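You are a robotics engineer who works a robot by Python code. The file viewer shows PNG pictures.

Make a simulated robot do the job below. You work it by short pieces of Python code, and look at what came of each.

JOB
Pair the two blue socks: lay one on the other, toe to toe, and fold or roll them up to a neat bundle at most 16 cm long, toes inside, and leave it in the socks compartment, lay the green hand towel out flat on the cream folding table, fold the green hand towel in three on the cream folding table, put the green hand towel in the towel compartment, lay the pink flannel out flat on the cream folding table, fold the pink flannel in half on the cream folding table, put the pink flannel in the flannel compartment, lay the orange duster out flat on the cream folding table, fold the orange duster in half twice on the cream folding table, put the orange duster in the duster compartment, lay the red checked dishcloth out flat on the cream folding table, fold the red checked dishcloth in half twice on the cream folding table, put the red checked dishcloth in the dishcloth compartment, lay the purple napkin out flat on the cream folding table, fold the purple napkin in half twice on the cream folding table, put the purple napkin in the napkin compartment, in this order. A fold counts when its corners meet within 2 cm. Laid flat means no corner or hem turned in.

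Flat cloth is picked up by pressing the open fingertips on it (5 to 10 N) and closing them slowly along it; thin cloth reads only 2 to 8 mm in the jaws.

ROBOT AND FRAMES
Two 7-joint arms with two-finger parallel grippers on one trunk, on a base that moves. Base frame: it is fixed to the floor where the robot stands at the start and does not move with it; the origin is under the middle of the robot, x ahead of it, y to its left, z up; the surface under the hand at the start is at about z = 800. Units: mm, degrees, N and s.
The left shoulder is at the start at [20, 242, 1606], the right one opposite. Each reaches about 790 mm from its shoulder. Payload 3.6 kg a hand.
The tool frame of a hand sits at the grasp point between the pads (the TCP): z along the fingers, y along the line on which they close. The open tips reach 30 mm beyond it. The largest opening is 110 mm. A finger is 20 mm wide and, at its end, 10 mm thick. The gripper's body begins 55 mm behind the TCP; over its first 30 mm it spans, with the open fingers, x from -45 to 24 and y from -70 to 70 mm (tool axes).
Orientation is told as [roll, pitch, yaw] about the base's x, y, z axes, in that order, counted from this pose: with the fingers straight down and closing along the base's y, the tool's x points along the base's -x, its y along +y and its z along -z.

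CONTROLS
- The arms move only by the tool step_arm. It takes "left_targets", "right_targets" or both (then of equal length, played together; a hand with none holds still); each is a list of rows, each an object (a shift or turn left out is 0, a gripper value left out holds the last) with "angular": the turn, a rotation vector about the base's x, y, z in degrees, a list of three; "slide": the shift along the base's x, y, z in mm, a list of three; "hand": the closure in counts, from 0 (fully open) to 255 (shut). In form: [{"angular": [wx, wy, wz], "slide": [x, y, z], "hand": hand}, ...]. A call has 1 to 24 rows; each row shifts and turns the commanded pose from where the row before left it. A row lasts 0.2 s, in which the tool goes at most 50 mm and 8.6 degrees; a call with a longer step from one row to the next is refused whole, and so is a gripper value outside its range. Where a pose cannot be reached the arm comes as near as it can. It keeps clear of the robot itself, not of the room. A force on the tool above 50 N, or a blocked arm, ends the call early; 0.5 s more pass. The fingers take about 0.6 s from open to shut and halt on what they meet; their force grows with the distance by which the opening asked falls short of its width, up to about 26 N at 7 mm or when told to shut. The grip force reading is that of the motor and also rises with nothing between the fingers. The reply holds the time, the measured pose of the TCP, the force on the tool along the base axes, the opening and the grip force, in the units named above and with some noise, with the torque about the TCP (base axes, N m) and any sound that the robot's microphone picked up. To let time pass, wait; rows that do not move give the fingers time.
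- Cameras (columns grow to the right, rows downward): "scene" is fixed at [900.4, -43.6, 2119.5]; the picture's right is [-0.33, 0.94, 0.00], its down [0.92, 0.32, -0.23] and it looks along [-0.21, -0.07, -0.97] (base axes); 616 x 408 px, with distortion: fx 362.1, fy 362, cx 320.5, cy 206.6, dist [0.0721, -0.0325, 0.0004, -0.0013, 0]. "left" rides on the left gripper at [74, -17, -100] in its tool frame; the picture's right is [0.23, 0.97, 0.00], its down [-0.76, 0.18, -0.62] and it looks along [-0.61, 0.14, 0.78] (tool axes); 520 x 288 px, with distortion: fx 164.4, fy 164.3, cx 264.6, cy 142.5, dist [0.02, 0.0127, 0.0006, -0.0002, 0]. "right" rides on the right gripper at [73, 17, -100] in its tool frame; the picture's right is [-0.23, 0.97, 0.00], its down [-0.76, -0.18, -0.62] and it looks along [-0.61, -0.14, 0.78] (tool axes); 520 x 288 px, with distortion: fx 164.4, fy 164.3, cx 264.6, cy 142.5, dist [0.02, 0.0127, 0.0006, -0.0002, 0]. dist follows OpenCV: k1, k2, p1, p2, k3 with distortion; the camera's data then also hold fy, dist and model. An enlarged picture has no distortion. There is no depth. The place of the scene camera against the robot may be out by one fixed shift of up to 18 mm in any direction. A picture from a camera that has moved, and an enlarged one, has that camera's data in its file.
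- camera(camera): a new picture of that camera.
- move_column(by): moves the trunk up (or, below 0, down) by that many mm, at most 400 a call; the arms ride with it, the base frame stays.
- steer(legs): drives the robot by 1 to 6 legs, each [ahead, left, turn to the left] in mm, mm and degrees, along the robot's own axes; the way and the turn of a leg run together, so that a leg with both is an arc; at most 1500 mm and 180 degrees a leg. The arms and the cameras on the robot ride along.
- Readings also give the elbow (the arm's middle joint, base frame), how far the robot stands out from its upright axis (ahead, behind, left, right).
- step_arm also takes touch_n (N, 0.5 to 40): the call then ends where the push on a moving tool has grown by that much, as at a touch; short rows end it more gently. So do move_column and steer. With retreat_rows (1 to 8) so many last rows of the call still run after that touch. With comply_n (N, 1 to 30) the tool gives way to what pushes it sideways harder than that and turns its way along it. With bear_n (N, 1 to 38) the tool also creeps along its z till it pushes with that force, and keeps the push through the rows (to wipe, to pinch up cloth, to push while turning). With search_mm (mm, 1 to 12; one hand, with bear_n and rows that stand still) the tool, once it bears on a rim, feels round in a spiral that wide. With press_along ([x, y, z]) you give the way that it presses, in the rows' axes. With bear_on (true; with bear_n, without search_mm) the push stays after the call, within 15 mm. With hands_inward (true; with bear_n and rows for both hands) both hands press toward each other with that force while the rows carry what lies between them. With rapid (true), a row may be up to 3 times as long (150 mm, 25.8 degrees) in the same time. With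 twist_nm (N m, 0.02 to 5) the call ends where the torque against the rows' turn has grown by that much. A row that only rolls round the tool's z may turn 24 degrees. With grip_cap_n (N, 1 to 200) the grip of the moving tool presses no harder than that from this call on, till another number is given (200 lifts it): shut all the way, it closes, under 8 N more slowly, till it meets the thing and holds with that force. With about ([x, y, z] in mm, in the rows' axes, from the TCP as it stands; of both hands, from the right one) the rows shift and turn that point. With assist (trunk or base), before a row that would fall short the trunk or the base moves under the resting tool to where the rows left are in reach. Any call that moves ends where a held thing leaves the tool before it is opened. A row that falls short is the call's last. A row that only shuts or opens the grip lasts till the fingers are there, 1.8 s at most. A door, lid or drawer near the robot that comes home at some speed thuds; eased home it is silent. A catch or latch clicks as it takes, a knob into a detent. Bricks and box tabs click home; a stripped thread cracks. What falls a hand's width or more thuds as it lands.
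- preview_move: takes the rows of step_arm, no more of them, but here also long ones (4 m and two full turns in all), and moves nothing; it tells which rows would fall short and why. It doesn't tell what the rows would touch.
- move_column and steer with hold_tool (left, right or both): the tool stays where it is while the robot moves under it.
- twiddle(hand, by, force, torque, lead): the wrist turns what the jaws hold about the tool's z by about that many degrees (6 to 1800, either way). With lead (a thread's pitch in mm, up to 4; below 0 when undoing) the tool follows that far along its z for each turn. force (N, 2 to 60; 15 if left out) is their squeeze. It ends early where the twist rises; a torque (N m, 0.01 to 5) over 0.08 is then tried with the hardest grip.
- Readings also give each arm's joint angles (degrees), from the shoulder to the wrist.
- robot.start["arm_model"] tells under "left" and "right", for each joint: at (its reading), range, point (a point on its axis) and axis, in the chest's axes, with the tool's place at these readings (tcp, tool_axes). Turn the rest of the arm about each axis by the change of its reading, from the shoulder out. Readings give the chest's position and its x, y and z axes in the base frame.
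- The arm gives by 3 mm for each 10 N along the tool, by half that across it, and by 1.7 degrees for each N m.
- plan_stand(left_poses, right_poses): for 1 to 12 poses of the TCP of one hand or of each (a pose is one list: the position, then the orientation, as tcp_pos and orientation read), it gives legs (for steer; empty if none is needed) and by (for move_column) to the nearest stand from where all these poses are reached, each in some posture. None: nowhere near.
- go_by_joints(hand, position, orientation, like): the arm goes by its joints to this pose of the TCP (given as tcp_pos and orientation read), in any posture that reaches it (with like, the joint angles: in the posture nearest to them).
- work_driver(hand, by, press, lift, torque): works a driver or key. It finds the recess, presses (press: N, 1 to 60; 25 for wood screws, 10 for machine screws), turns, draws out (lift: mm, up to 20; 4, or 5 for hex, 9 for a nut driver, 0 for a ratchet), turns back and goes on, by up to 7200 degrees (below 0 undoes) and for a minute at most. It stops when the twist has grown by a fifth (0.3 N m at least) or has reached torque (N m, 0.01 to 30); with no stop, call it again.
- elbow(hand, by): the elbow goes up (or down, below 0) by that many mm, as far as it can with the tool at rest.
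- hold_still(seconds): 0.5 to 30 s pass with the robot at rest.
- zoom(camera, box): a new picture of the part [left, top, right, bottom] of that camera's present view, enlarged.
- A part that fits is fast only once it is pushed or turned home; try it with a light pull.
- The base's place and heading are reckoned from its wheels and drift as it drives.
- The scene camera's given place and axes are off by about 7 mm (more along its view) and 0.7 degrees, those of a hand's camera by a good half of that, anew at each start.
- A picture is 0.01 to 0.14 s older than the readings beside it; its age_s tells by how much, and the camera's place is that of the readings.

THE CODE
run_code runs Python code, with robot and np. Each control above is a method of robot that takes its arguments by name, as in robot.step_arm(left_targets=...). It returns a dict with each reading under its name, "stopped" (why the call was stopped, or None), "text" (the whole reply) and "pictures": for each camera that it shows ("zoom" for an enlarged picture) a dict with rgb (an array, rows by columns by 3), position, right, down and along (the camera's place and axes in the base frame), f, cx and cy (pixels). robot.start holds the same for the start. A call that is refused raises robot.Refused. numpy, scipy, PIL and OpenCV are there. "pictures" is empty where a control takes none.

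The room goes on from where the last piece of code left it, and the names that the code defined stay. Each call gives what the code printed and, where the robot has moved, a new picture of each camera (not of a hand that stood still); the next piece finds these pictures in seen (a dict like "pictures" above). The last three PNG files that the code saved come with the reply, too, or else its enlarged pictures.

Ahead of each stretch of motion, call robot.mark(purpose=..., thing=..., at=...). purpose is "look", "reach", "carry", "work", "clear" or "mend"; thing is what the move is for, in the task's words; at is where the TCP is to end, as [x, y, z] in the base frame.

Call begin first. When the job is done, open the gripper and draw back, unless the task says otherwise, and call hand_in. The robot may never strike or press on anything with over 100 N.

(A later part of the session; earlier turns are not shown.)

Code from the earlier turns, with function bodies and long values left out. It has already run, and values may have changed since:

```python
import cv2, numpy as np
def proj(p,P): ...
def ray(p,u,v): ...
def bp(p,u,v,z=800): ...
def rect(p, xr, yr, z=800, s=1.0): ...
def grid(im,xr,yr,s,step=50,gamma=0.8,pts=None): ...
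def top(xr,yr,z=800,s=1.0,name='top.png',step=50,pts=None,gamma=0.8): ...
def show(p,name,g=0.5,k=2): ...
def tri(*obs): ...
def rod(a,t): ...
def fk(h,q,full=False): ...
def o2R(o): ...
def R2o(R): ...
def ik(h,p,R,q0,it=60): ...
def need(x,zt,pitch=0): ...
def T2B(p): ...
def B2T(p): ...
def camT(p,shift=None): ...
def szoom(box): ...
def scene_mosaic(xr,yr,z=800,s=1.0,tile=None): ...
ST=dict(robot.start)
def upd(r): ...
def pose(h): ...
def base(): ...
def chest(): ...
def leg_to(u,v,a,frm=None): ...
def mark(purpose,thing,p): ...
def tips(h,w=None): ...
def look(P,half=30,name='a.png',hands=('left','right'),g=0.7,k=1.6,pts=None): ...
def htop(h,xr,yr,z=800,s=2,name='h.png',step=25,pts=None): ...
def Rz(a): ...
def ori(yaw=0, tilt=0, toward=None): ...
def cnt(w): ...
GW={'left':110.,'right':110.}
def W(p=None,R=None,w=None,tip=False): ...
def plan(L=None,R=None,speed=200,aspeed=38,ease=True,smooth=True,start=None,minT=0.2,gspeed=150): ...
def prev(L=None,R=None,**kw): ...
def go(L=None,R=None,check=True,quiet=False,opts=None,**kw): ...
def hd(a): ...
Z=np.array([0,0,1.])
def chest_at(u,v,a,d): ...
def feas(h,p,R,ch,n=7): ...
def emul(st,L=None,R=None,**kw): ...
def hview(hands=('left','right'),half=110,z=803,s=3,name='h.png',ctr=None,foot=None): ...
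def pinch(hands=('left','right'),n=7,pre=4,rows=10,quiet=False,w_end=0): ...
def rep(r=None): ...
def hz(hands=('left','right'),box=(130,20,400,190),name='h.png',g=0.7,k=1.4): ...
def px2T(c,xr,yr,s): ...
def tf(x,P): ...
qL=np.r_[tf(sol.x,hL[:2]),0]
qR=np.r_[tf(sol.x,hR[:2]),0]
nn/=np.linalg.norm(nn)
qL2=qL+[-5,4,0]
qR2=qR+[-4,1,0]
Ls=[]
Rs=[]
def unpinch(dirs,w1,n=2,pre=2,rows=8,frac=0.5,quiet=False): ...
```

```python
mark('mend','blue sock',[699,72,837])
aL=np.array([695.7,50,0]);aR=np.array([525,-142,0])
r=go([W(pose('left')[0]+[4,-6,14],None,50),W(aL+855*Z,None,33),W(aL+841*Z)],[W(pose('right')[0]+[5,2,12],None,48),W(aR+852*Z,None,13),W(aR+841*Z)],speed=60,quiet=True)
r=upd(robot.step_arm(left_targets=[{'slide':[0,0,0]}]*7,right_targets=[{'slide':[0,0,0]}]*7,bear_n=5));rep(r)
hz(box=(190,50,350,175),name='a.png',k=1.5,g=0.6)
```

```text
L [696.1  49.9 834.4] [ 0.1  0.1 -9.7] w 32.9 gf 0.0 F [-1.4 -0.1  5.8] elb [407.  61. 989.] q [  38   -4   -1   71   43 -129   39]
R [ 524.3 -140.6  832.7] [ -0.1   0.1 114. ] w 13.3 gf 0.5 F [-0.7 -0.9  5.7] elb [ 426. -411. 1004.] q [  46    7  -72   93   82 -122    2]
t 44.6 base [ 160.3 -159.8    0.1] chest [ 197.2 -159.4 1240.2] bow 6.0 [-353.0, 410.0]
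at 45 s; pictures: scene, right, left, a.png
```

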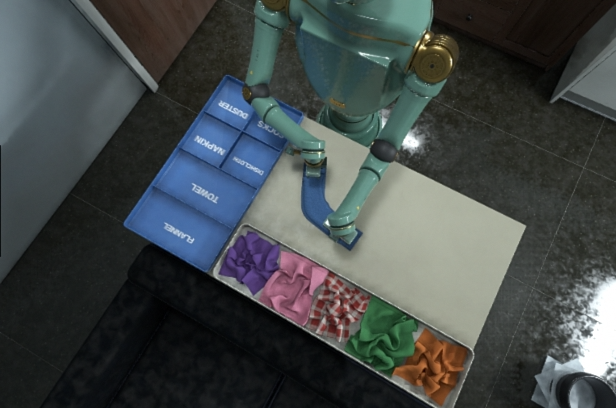

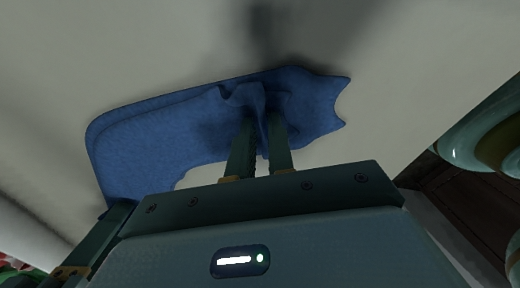

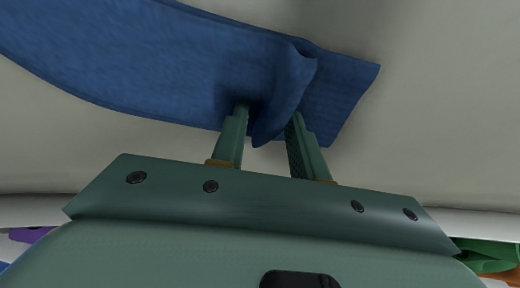

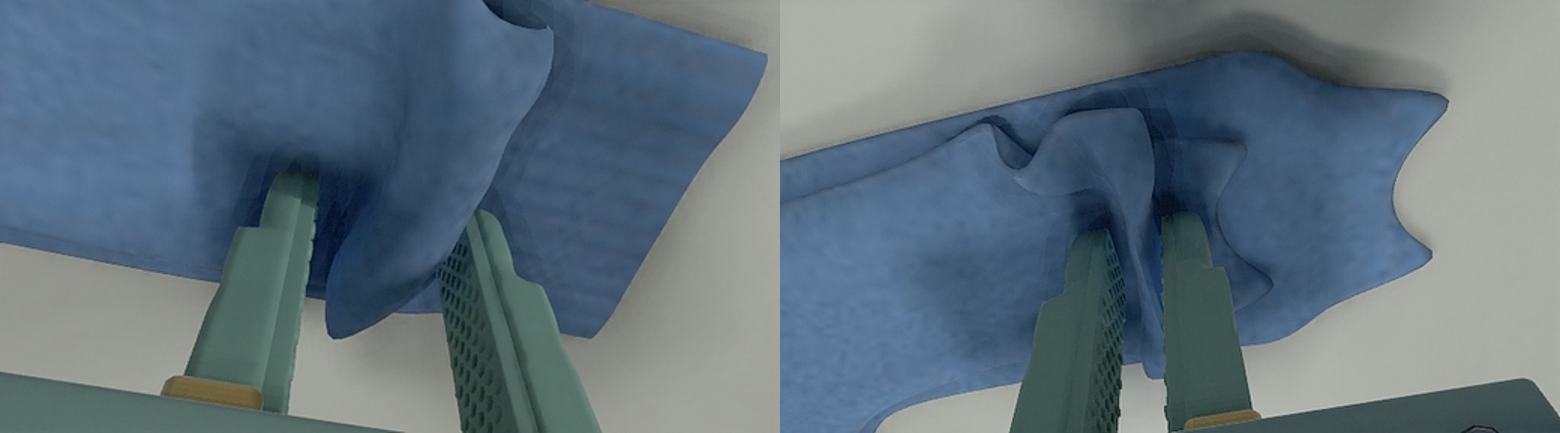

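```python
a={}
for h,d,w1 in (('left',hd(80.4),78),('right',hd(-155.9),58)):
    w0=ST[h+'_grip_width'];n=8;s=T2B(d*(w1-w0)*0.5/n)
    a[h+'_targets']=[{'hand':cnt(w0+(w1-w0)*(i+1)/n),'slide':[float(x) for x in s]} for i in range(n)];GW[h]=w1
r=upd(robot.step_arm(**a,bear_n=5));rep(r)
hz()
```

```text
L [698.3  70.8 834.7] [-0.5  0.  -9.5] w 77.9 gf 0.3 F [-1.1 -2.3  5.3] elb [413.  74. 990.] q [  39   -2    1   70   45 -128   36]
R [ 505.1 -149.1  834.7] [ -0.5   0.  114.1] w 57.2 gf 0.0 F [2.4 1.3 5. ] elb [ 421. -425.  995.] q [  45    9  -74   98   83 -123    6]
t 46.6 base [ 160.3 -159.8    0.1] chest [ 197.7 -159.3 1240.1] bow 6.0 [-353.0, 410.0]
at 47 s; pictures: scene, right, left, h.png
```

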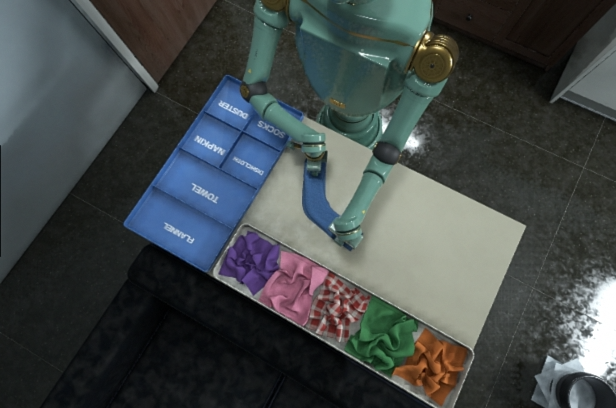

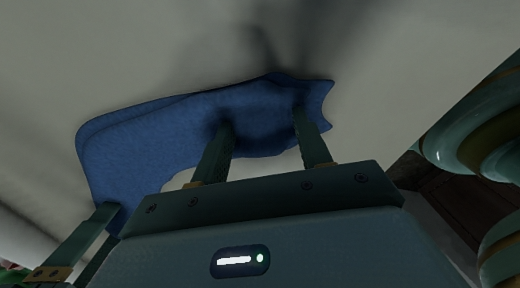

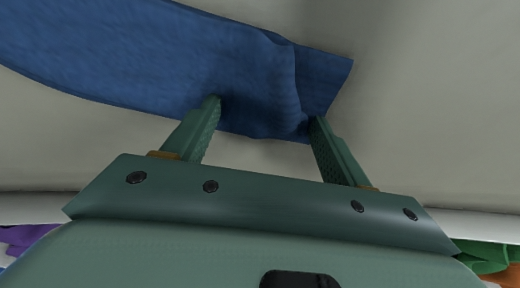

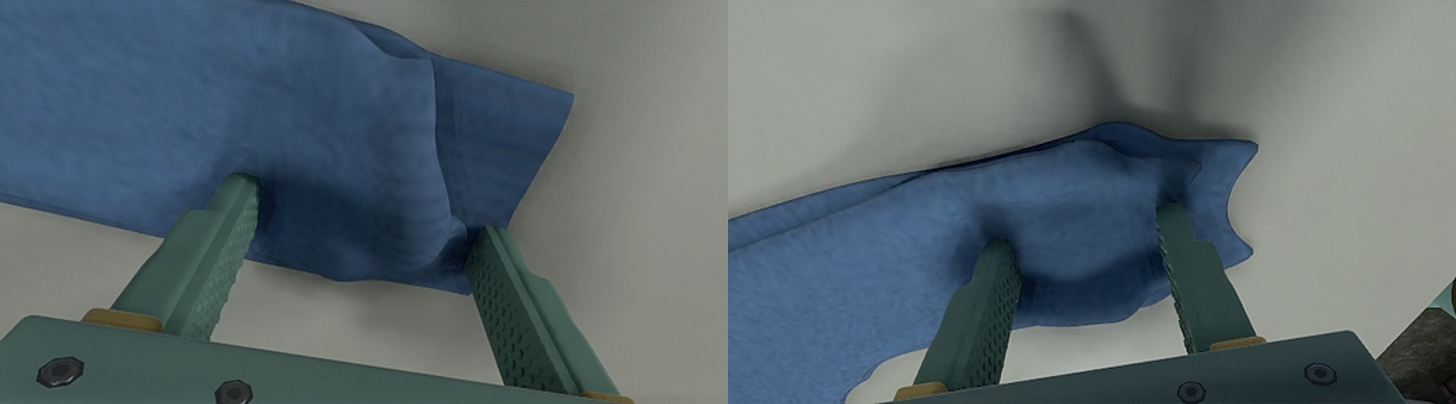

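```python
hview(half=90,s=3.7,z=806)
_=top((400,780),(-260,200),805,2.5,'a.png',step=20)
```

```text
at 47 s; pictures: h.png, a.png
```

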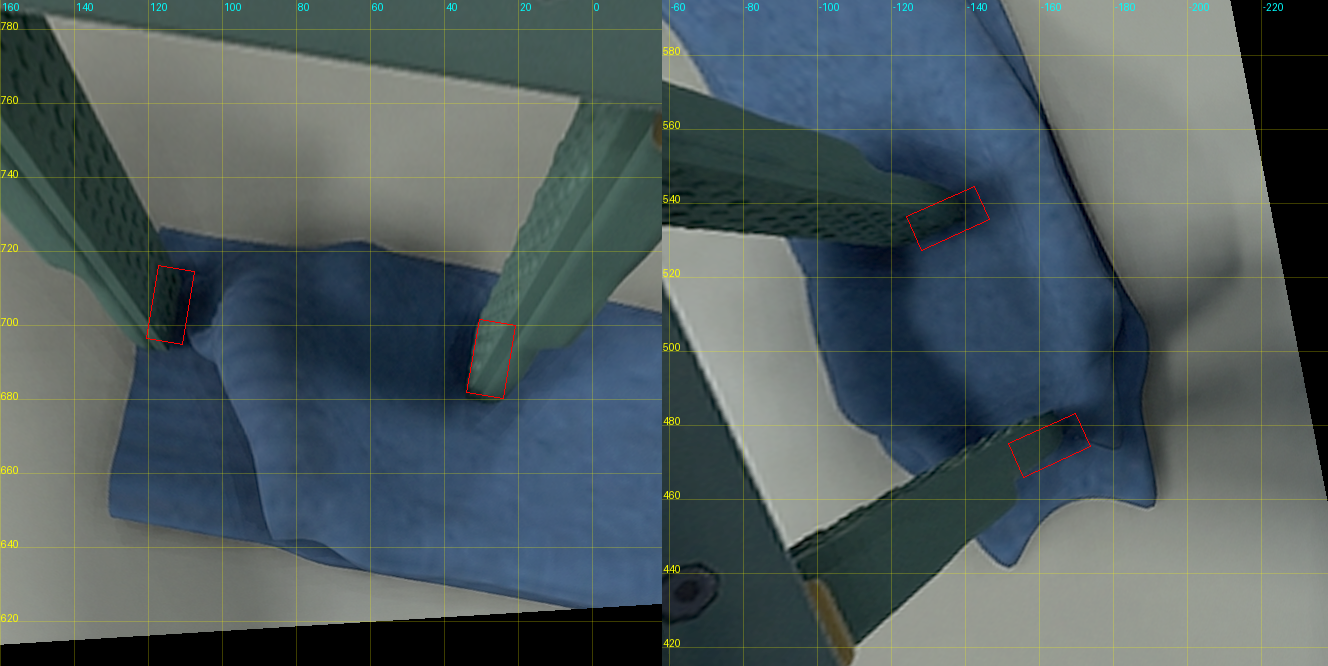

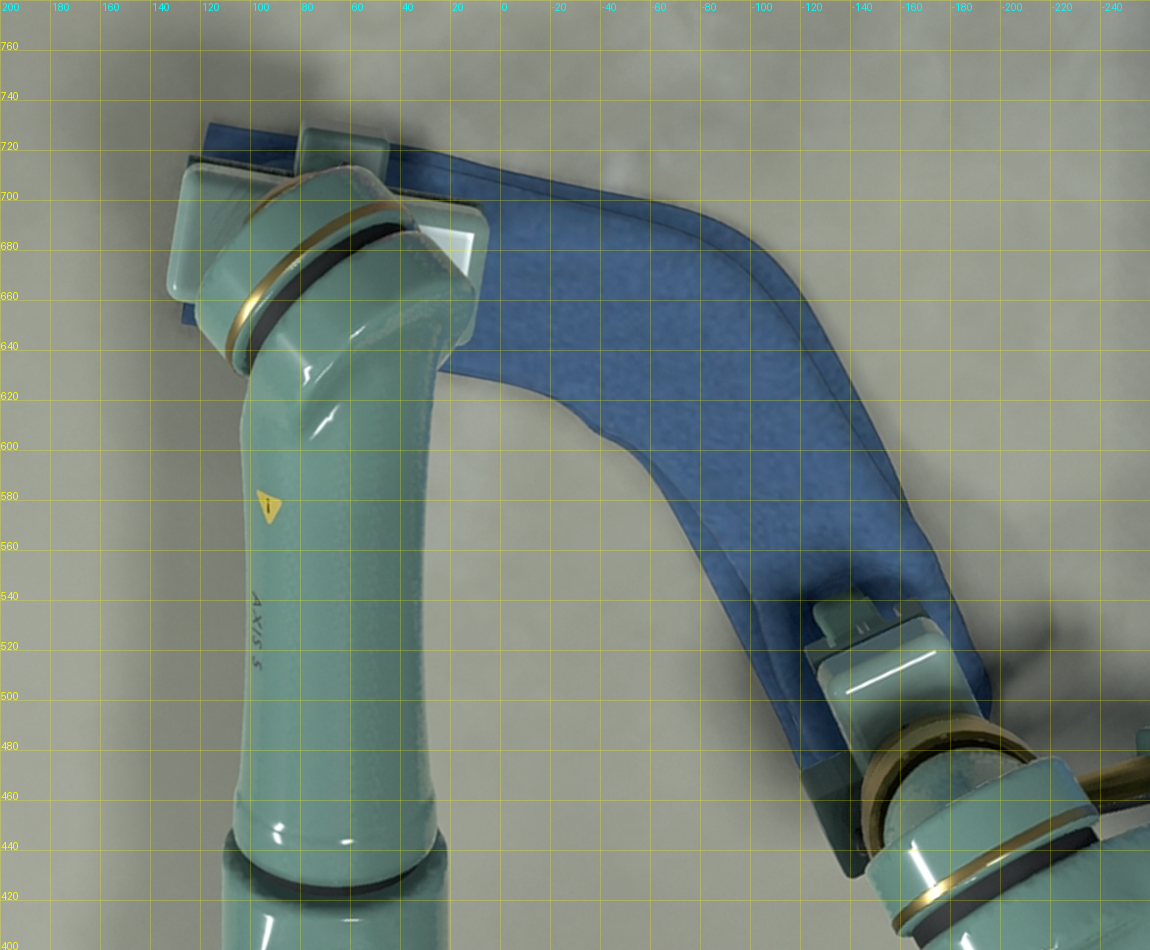

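```python
pl_=pose('left')[0];pr_=pose('right')[0]
g1=np.array([497,-154,0])
Lw=[W(pl_+25*Z),W(pl_+[-25,-25,70],ori(-18),70),W(g1+880*Z,ori(-66),44)]
Rw=[W(pr_+25*Z),W(pr_+[10,-70,75],ori(105)),W([540,-400,960],ori(80),100)]
print(prev(Lw,Rw,speed=170))
mark('reach','blue socks',g1+836*Z)
r=go(Lw,Rw,speed=170)
_=top((400,780),(-260,200),805,2.5,'a.png',step=20)
hview(('left',),half=90,s=3.7,z=806)
```

```text
(13, "left hand would fall short: row 6, 7, 8, 9, 10, 11, 12, 13 (row 6: the arm would meet the robot's body; short by 11.0 mm and 3.0 degrees; the last pose is in reach with the trunk moved by -200.0 mm; with assist the robot looks for a place from which the rows are in reach)")
Traceback (most recent call last):
  File "code30", line 8, in <module>
    r=go(Lw,Rw,speed=170)
  File "code11", line 66, in go
    if 'every row is in reach' not in t or 'short' in t: raise RuntimeError('not moved: '+t)
                                                         ^^^^^^^^^^^^^^^^^^^^^^^^^^^^^^^^^^^
RuntimeError: not moved: left hand would fall short: row 6, 7, 8, 9, 10, 11, 12, 13 (row 6: the arm would meet the robot's body; short by 11.0 mm and 3.0 degrees; the last pose is in reach with the trunk moved by -200.0 mm; with assist the robot looks for a place from which the rows are in reach)
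at 47 s; pictures: scene
```

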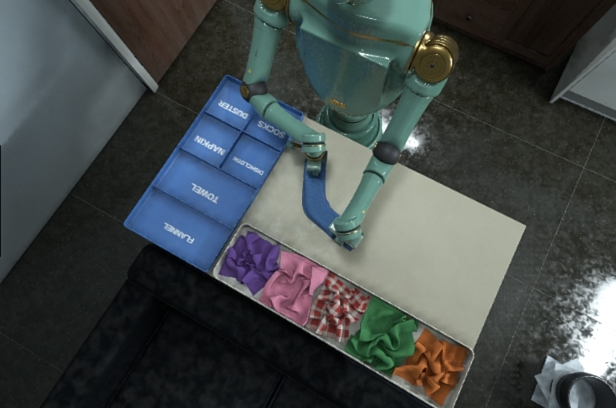

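```python
print(feas('left',g1+836*Z,ori(-66),chest()),feas('left',g1+880*Z,ori(-66),chest()))
mark('clear','blue socks',[540,-400,960])
Lw=[W(pl_+25*Z),W(pl_+[-20,-10,45],ori(-18),70),W(pl_+[-60,-30,50],ori(-30),44)]
r=go(Lw,Rw,speed=170)
mark('reach','blue socks',g1+836*Z)
r=upd(robot.elbow(hand='left',by=90));rep(r)
print(prev([W(g1+880*Z,ori(-66),44),W(g1+836*Z)]))
_=top((400,780),(-260,200),805,2.5,'a.png',step=20)
```

```text
(37, [54, 14, -84, 102, 86, -113, 56], [449.0, 131.0, 1033.0]) (37, [61, 15, -85, 107, 95, -117, 63], [471.0, 134.0, 1061.0])
L [638.3  41.5 881.7] [  0.3  -0.3 -30. ] w 44.4 gf 0.0 F [-0.2 -0.   0.2] elb [367.  19. 972.] q [  30  -13    6   94   52 -157   30]
R [ 537.8 -400.8  957.2] [ 0.6  0.2 79.9] w 99.7 gf 0.0 F [ 0.5 -0.1 -0.1] elb [ 379. -639. 1112.] q [  54   54  -58  124  112 -124   25]
t 49.4 base [ 160.3 -159.8    0.1] chest [ 198.5 -160.6 1239.3] bow 6.0 [-353.0, 410.0]
L [639.1  41.4 880.1] [  0.5   0.  -29.8] w 44.4 gf 0.1 F [ 0.1  0.4 -0.1] elb [ 425.  234. 1062.] q [  52   34  -57   94   94 -118   57]
R [ 538.2 -400.4  957.6] [ 0.5  0.3 80. ] w 99.7 gf 0.0 F [0.7 0.2 0.2] elb [ 381. -637. 1111.] q [  54   54  -58  124  112 -124   25]
t 51.2 base [ 160.3 -159.8    0.1] chest [ 198.5 -160.4 1239.7] bow 6.0 [-353.0, 410.0]
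(11, 'every row is in reach')
at 51 s; pictures: scene, right, left, a.png
```

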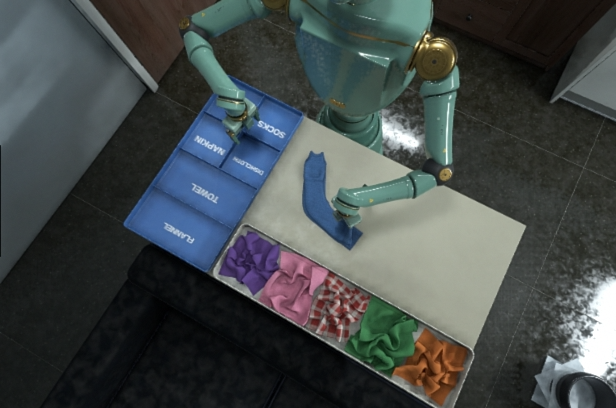

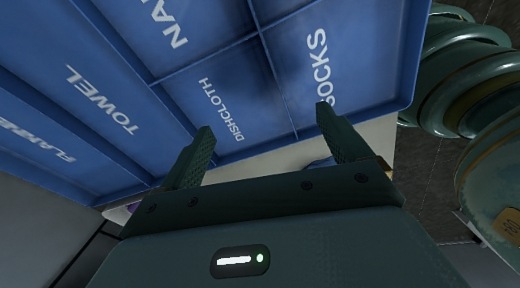

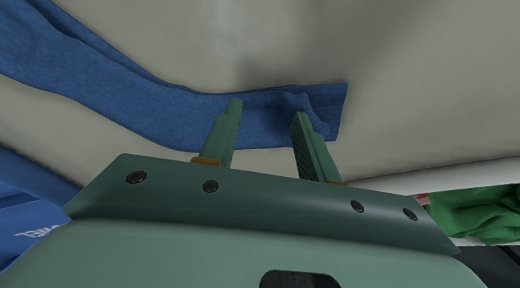

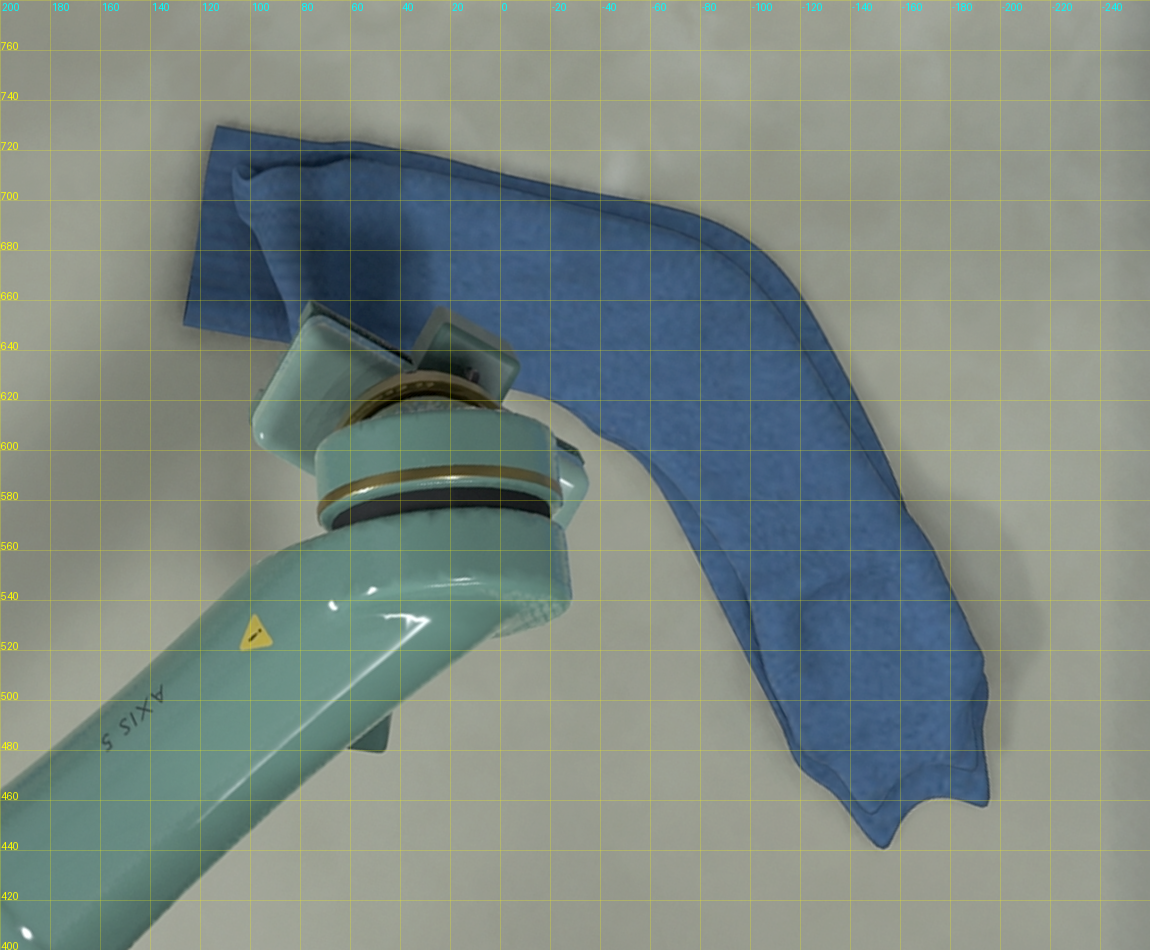

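```python
def press(hands,n=7,rows=4,tol=1.5):
    for k in range(3):
        r=upd(robot.step_arm(**{h+'_targets':[{'slide':[0,0,0]}]*rows for h in hands},bear_n=n))
        if all(-(B2T(ST[h+'_contact_force'])@pose(h)[1][:,2])>n-tol-1 for h in hands): break
        rows=3
    return r
def pinch(dirs,n=7,pre=4,rows=8,quiet=False,w_end=0,w_hold=5):
    a={}
    for h,d in dirs.items():
        w0=GW[h];d=np.zeros(3) if d is None else np.asarray(d,float);rr=[{'slide':[0,0,0]} for i in range(pre)];wp=w0
        for i in range(rows):
            w=w0+(w_end-w0)*(i+1)/rows;wc=max(w,w_hold)
            rr.append({'hand':cnt(w),'slide':[float(x) for x in T2B(d*(wp-wc)/2)]});wp=wc
        a[h+'_targets']=rr+[{'hand':cnt(w_end),'slide':[0,0,0]}];GW[h]=w_end
    r=upd(robot.step_arm(**a,bear_n=n))
    if not quiet or r['stopped']: rep(r)
    return r
g1=np.array([501,-151,0])
r=go([W(g1+[12,18,875],ori(-62),44),W(g1+840*Z,ori(-66))],speed=[170,80],quiet=True)
hview(('left',),half=90,s=3.7,z=808,name='a.png')
r=pinch({'left':hd(24)},n=8,pre=5)
hz(('left',))
```

```text
L [ 519.5 -142.6  834.8] [ -0.4  -0.6 -66.4] w 6.4 gf 6.4 F [-1.5 -1.5  8. ] elb [ 426.  133. 1009.] q [  47   15  -74  100   84 -119   49]
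R [ 538.  -401.9  957.1] [ 0.5  0.3 79.9] w 99.7 gf 0.0 F [-0.5 -0.2  0.4] elb [ 381. -637. 1111.] q [  54   54  -58  124  112 -125   25]
t 61.2 base [ 160.3 -159.8    0.1] chest [ 198.6 -160.1 1239.8] bow 6.0 [-353.0, 410.0]
at 61 s; pictures: scene, left, a.png, h.png
```

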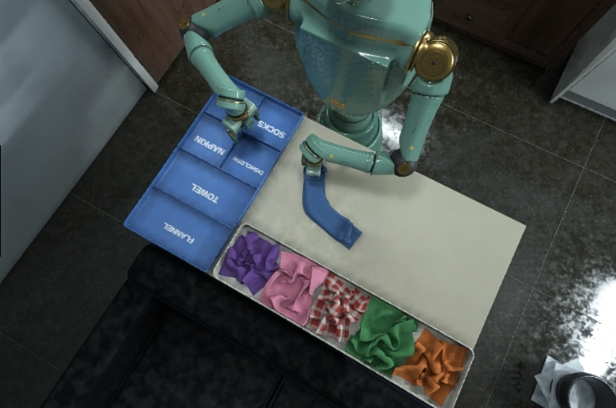

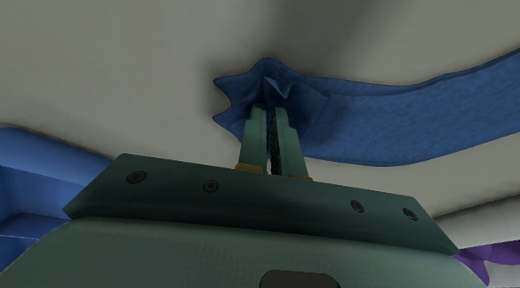

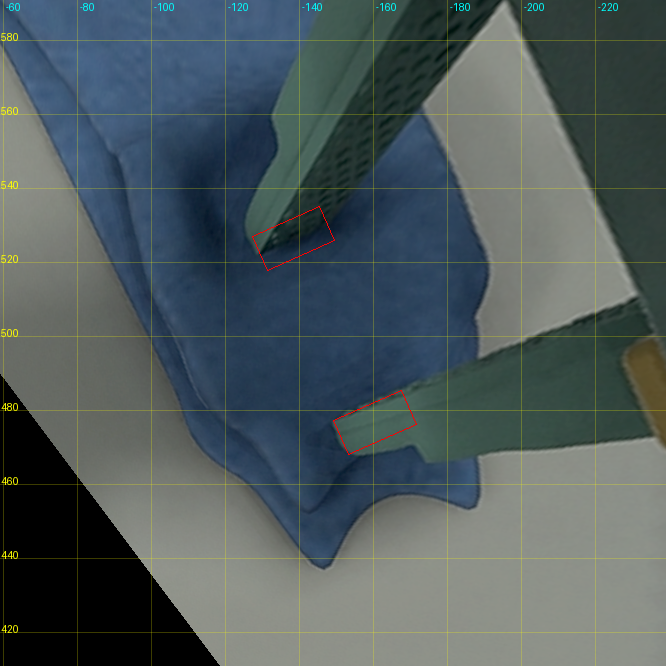

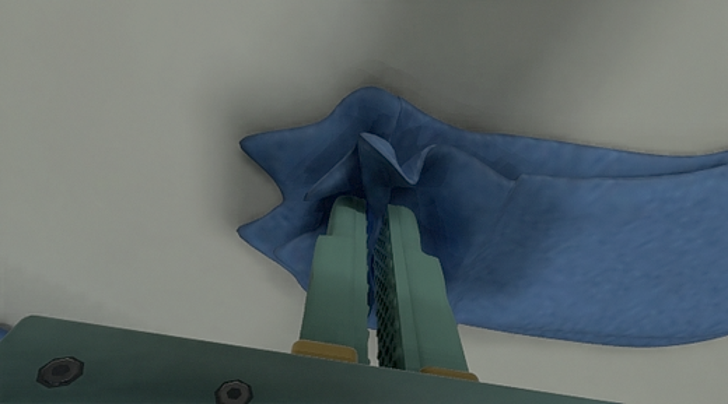

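```python
mark('work','blue socks',[680,50,850])
p=pose('left')[0]
r=go([W(p+[4,4,25]),W(p+[14,16,55],ori(-60))],speed=90)
hz(('left',),box=(100,0,420,200),k=1.8)
_=look([520,-140,830],25,'a.png',hands=())
```

```text
L [ 533.5 -125.1  886.8] [  0.2   0.4 -60. ] w 4.2 gf 26.1 F [ 0.1  0.4 -0.7] elb [ 453.  150. 1042.] q [  54   18  -74  106   96 -126   63]
R [ 538.5 -401.8  956.9] [ 0.6  0.3 79.9] w 99.7 gf 0.1 F [-0.4 -0.4  0.1] elb [ 381. -637. 1111.] q [  54   54  -58  124  112 -125   25]
t 63.2 base [ 160.3 -159.8    0.1] chest [ 200.1 -161.5 1240.2] bow 6.0 [-353.0, 410.0]
at 63 s; pictures: scene, left, h.png, a.png
```

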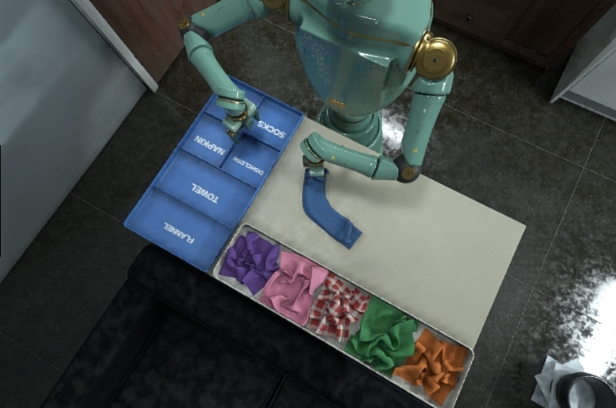

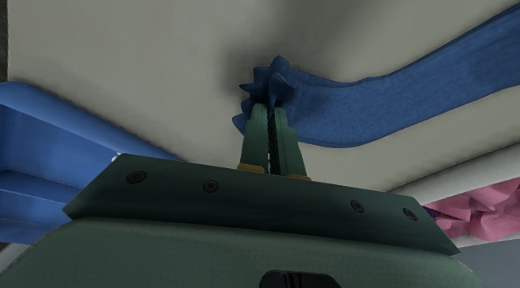

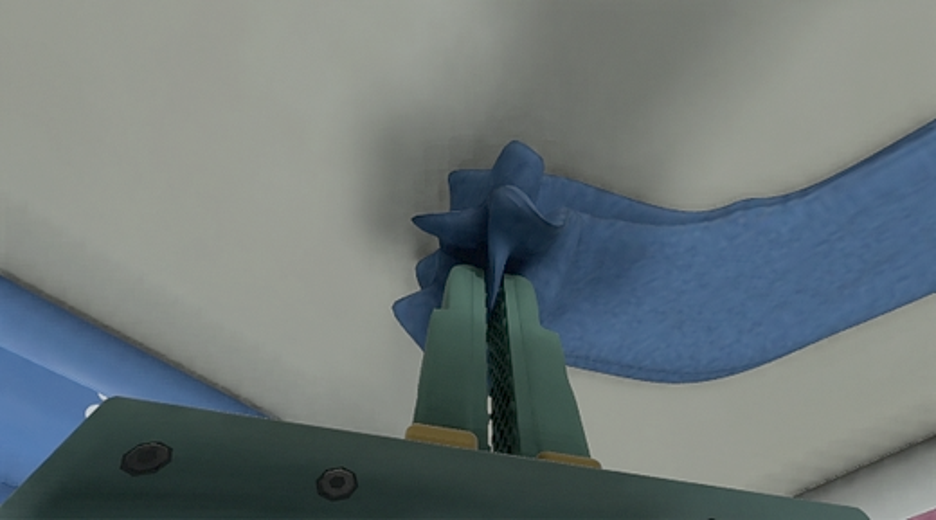

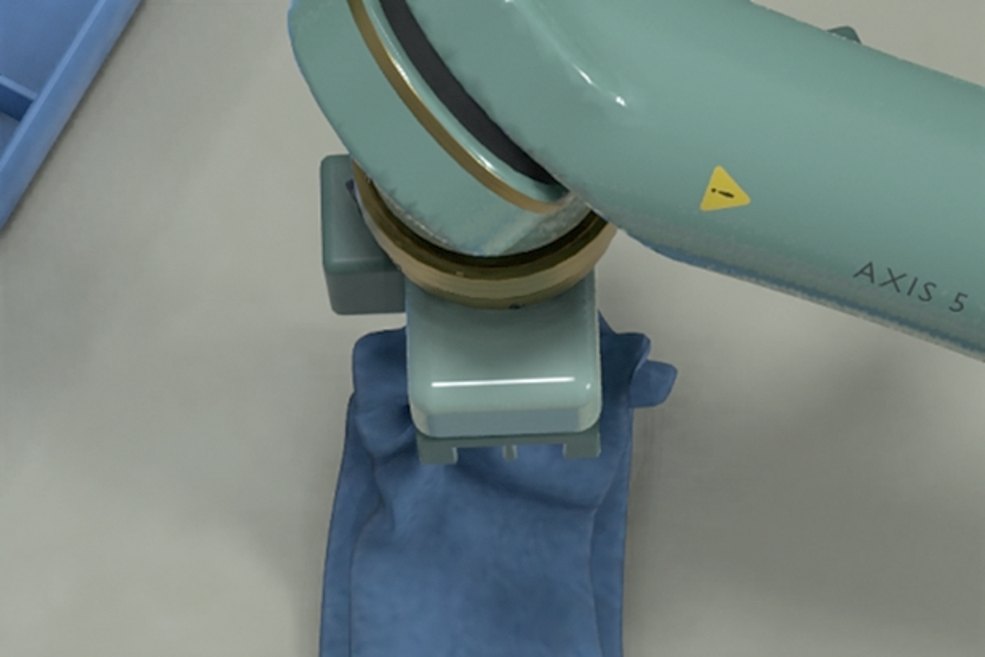

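```python
zs,_=look([520,-140,830],25,None,hands=())
zh=camT(robot.zoom(camera='left',box=[100,0,420,200])['pictures']['zoom'])
print(tri((zs,675/1.6,382/1.6),(zh,515/1.8,143/1.8)),tri((zs,648/1.6,338/1.6),(zh,505/1.8,187/1.8)))
print(bp(zh,450/1.8,173/1.8,803),bp(zh,417/1.8,265/1.8,803))
```

```text
(array([511.7, -84.2, 839.4]), array([2.8, 2.8])) (array([512.3, -92.3, 865.2]), array([3.6, 3.6]))
[ 506.9 -109.9  803. ] [ 521.8 -150.4  803. ]
at 63 s; pictures: 309_zoom.png, 310_zoom.png
```

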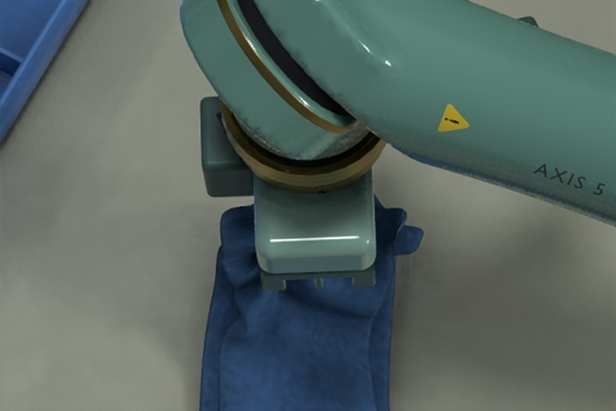

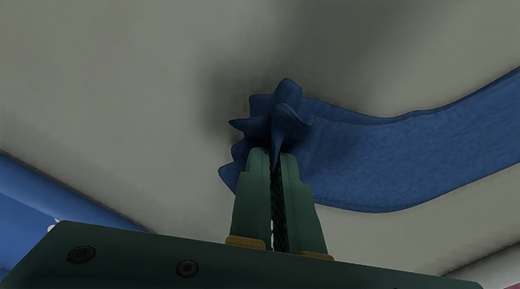

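```python
P0=np.array([519.5,-142.6,0]);m=hd(51)
ws=[]
for s_,h_,yaw,t in ((70,88,-48,6),(130,100,-34,16),(190,78,-20,28),(230,45,-11,37),(243,28,-9.6,40)):
    ws.append(W(P0+s_*m+(803+h_)*Z,ori(yaw,t,-105),None,tip=True))
r=go(ws,speed=110)
_=top((480,780),(-200,200),815,2.8,'a.png',step=20)
hz(('left',),box=(60,0,460,220),k=1.8)
```

```text
L [678.6  66.2 854.5] [-39.8   3.3 -10.9] w 4.4 gf 26.1 F [ 0.2 -0.5 -0.1] elb [ 427.  218. 1050.] q [  49   30  -40   57  119 -106   33]
R [ 538.4 -401.6  957. ] [ 0.5  0.2 80. ] w 99.7 gf 0.1 F [0.6 0.7 0.4] elb [ 381. -637. 1111.] q [  54   54  -58  124  112 -125   25]
t 66.5 base [ 160.3 -159.8    0.1] chest [ 199.9 -161.3 1240.3] bow 6.0 [-353.0, 410.0]
at 66 s; pictures: scene, left, a.png, h.png
```

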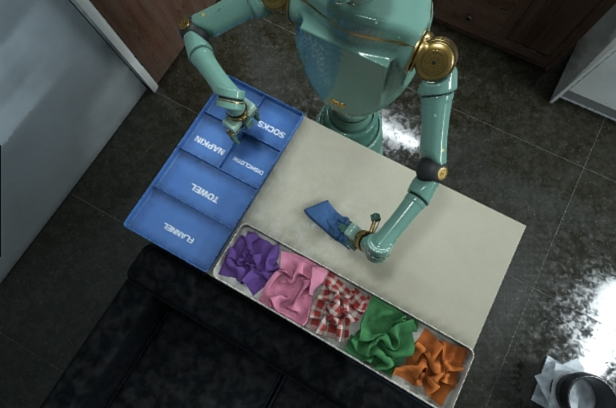

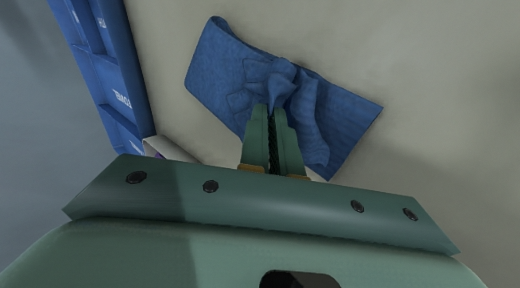

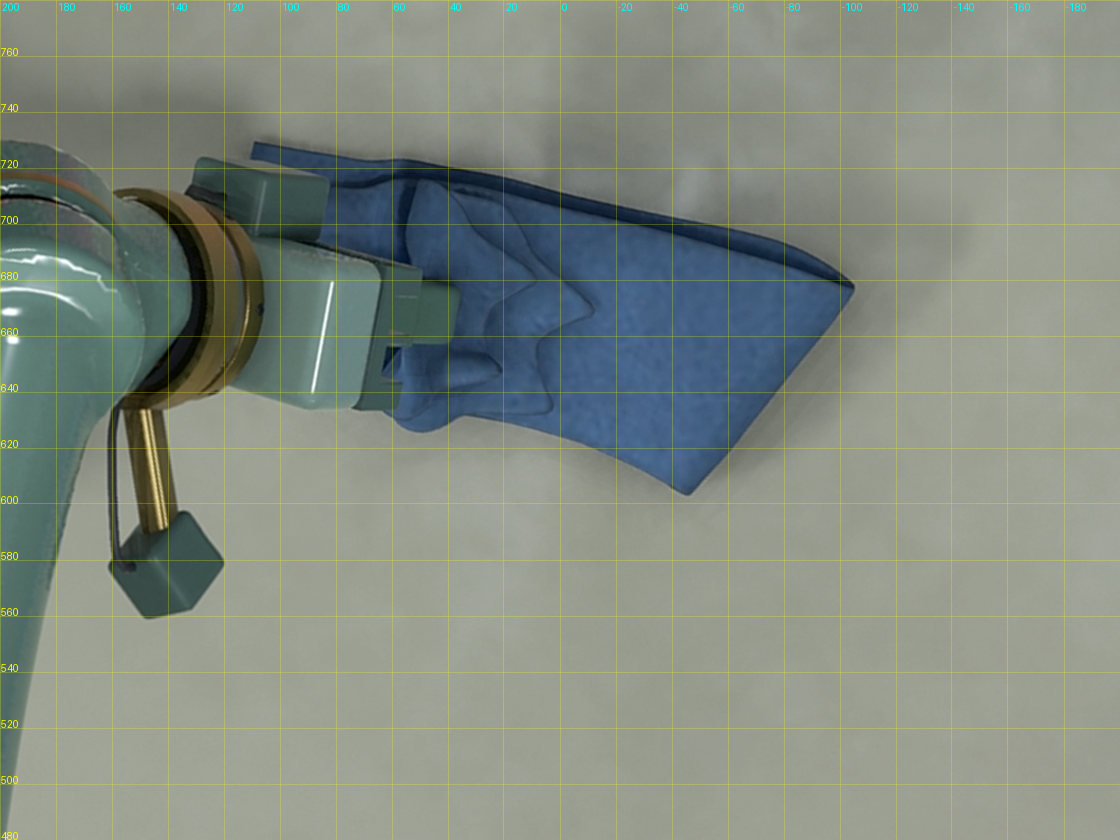

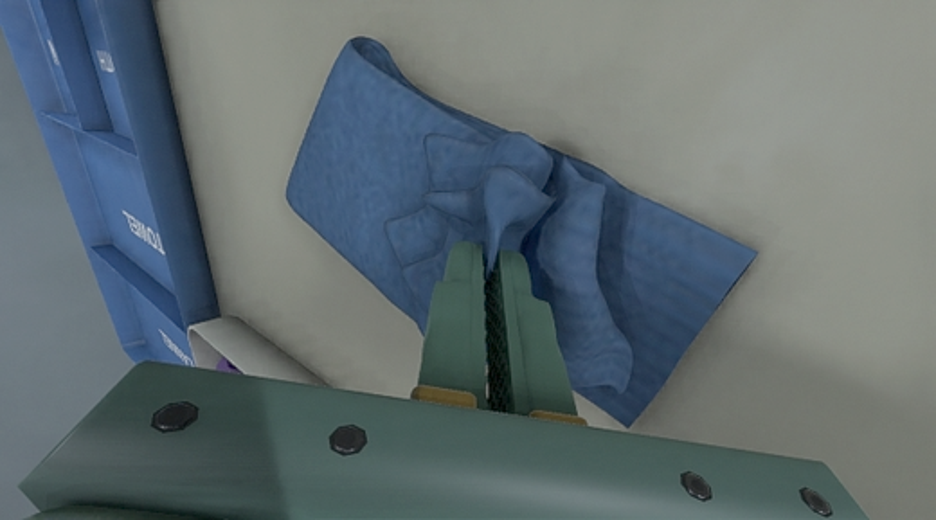

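```python
p,R=pose('left')
mark('clear','blue socks',[690,95,870])
r=go([W(p+[-2,-12,-6])],speed=50,quiet=True)
r=go([W(None,None,22)],gspeed=40,quiet=True)
p,R=pose('left')
mark('reach','blue socks',[687,90,836])
r=go([W(p-38*R[:,2]+[0,0,4]),W([686,96,880],ori(-9.6),40)],speed=90)
hview(('left',),half=110,s=3.2,z=808,name='a.png',ctr=[680,50])
hz(('left',),box=(60,0,460,220),k=1.8)
```

```text
L [684.3  96.6 878.6] [ 0.2  0.  -9.3] w 40.1 gf 0.0 F [-0.  -0.4 -0.1] elb [ 435.  241. 1078.] q [  55   35  -55   80   94 -112   62]
R [ 537.7 -400.5  957.7] [ 0.5  0.3 79.9] w 99.7 gf 0.2 F [-0.4  0.2 -0.2] elb [ 381. -637. 1111.] q [  54   54  -58  124  112 -124   25]
t 71.8 base [ 160.3 -159.8    0.1] chest [ 200.1 -161.4 1240.2] bow 6.0 [-353.0, 410.0]
at 72 s; pictures: scene, left, a.png, h.png
```

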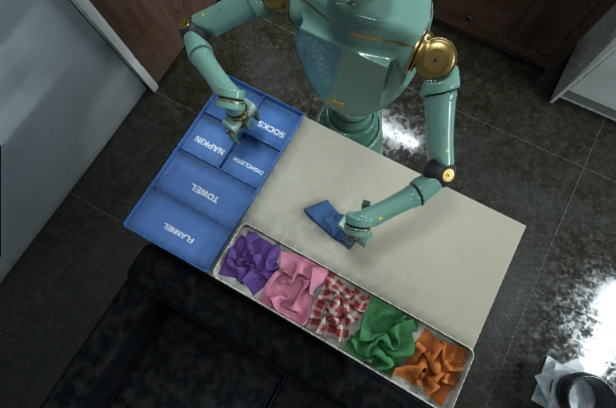

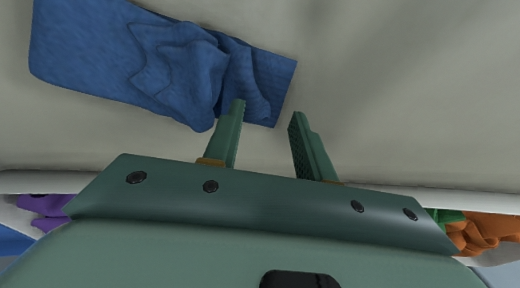

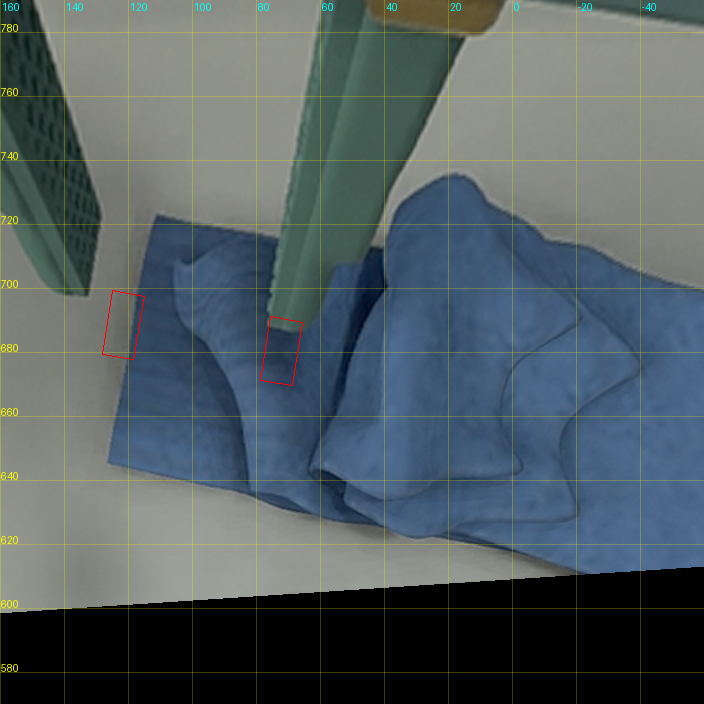

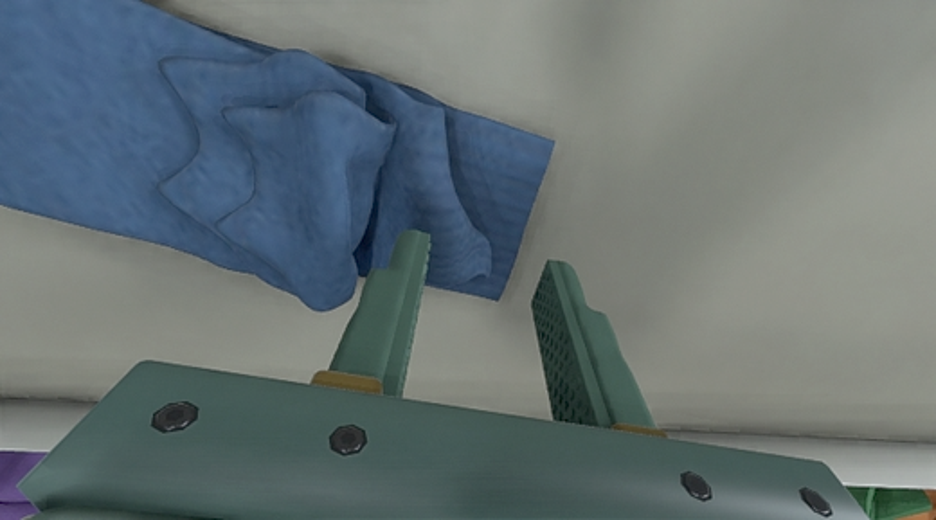

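```python
g2=np.array([681,86,0])
P1=g2+17*hd(-99.6);m=hd(-101)
ws=[]
for s_,h_,t in ((8,40,0),(35,72,10),(75,76,22),(105,55,32),(116,38,35)):
    ws.append(W(P1+s_*m+(803+h_)*Z,ori(-9.6,t,80),None,tip=True))
print(prev([W(g2+840*Z)]+ws))
r=go([W(g2+810*Z,ori(-9.6,2,-99.6),None,tip=True)],speed=70,quiet=True)
r=pinch({'left':hd(-99.6)},n=9,pre=5)
hz(('left',))
```

```text
(8, 'every row is in reach')
L [679.4  69.2 835.4] [-2.2  0.1 -9.9] w 7.0 gf 11.8 F [0.8 2.1 9.9] elb [ 429.  219. 1055.] q [  52   31  -56   76   88 -105   58]
R [ 536.7 -400.1  958. ] [ 0.4  0.3 79.9] w 99.7 gf 0.1 F [-0.4 -0.2 -0.5] elb [ 381. -637. 1111.] q [  54   54  -58  124  112 -124   25]
t 80.8 base [ 160.3 -159.8    0.1] chest [ 197.6 -159.2 1240.5] bow 6.0 [-353.0, 410.0]
at 81 s; pictures: scene, left, h.png
```

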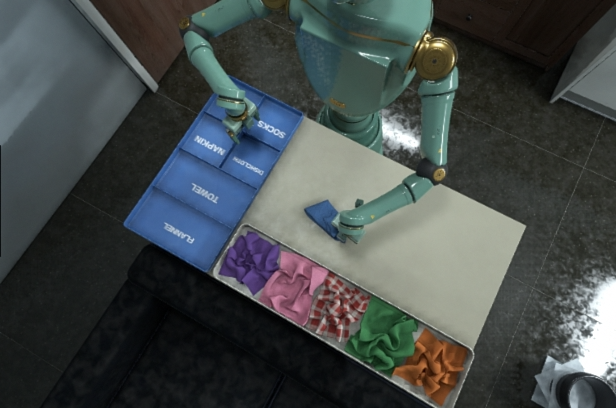

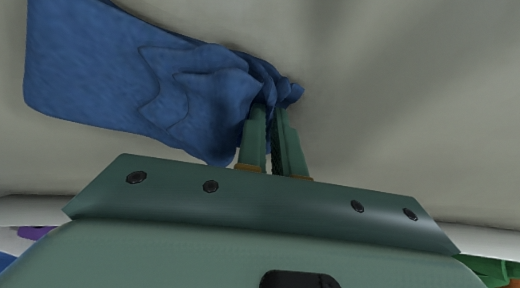

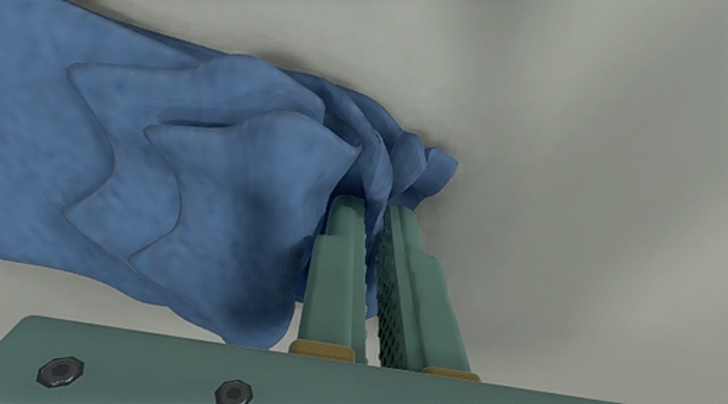

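```python
mark('work','blue socks',ws[-1][0])
r=go(ws[:2],speed=80)
hz(('left',),box=(60,0,460,220),k=1.8)
```

```text
L [668.   29.2 900.4] [ 9.9 -0.3 -9.4] w 6.8 gf 11.0 F [0.2 0.2 0. ] elb [ 463.  205. 1082.] q [  61   28  -65   87   95 -125   84]
R [ 537.8 -400.8  958.7] [ 0.6  0.3 80. ] w 99.7 gf 0.2 F [ 1.   0.5 -0.1] elb [ 381. -637. 1111.] q [  54   54  -58  124  112 -125   25]
t 82.6 base [ 160.3 -159.8    0.1] chest [ 199.5 -161.2 1240.3] bow 6.0 [-353.0, 410.0]
at 83 s; pictures: scene, left, h.png
```

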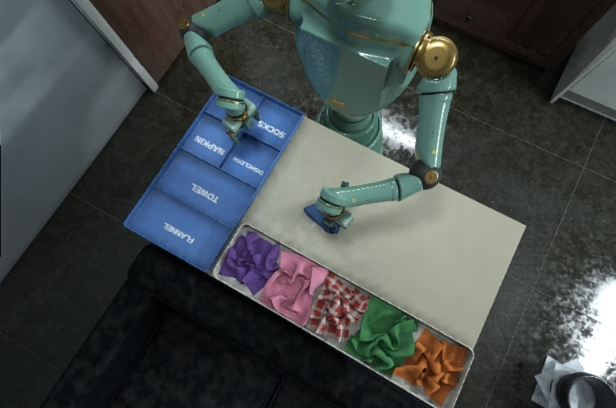

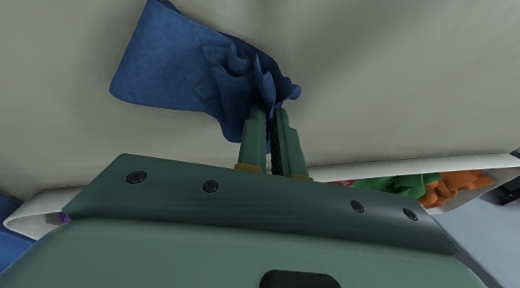

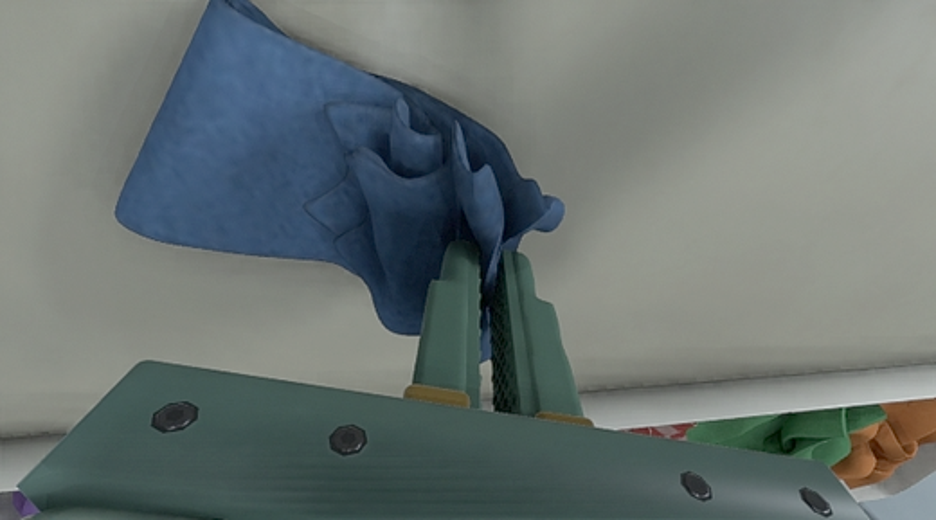

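```python
r=go(ws[2:],speed=80)
_=top((540,780),(-200,120),825,3.5,'a.png',step=20)
hz(('left',),box=(60,0,460,220),k=1.8)
```

```text
L [654.4 -60.9 864.6] [34.8  0.  -9.5] w 6.7 gf 10.7 F [0.2 0.4 0.2] elb [ 490.   76. 1084.] q [  66    4  -85   67   95 -140  107]
R [ 537.8 -400.8  958.7] [ 0.6  0.3 80. ] w 99.7 gf 0.0 F [-0.3  0.5 -0.2] elb [ 381. -637. 1111.] q [  54   54  -58  124  112 -125   25]
t 84.8 base [ 160.3 -159.8    0.1] chest [ 199.5 -161.1 1240.3] bow 6.0 [-353.0, 410.0]
at 85 s; pictures: scene, left, a.png, h.png
```

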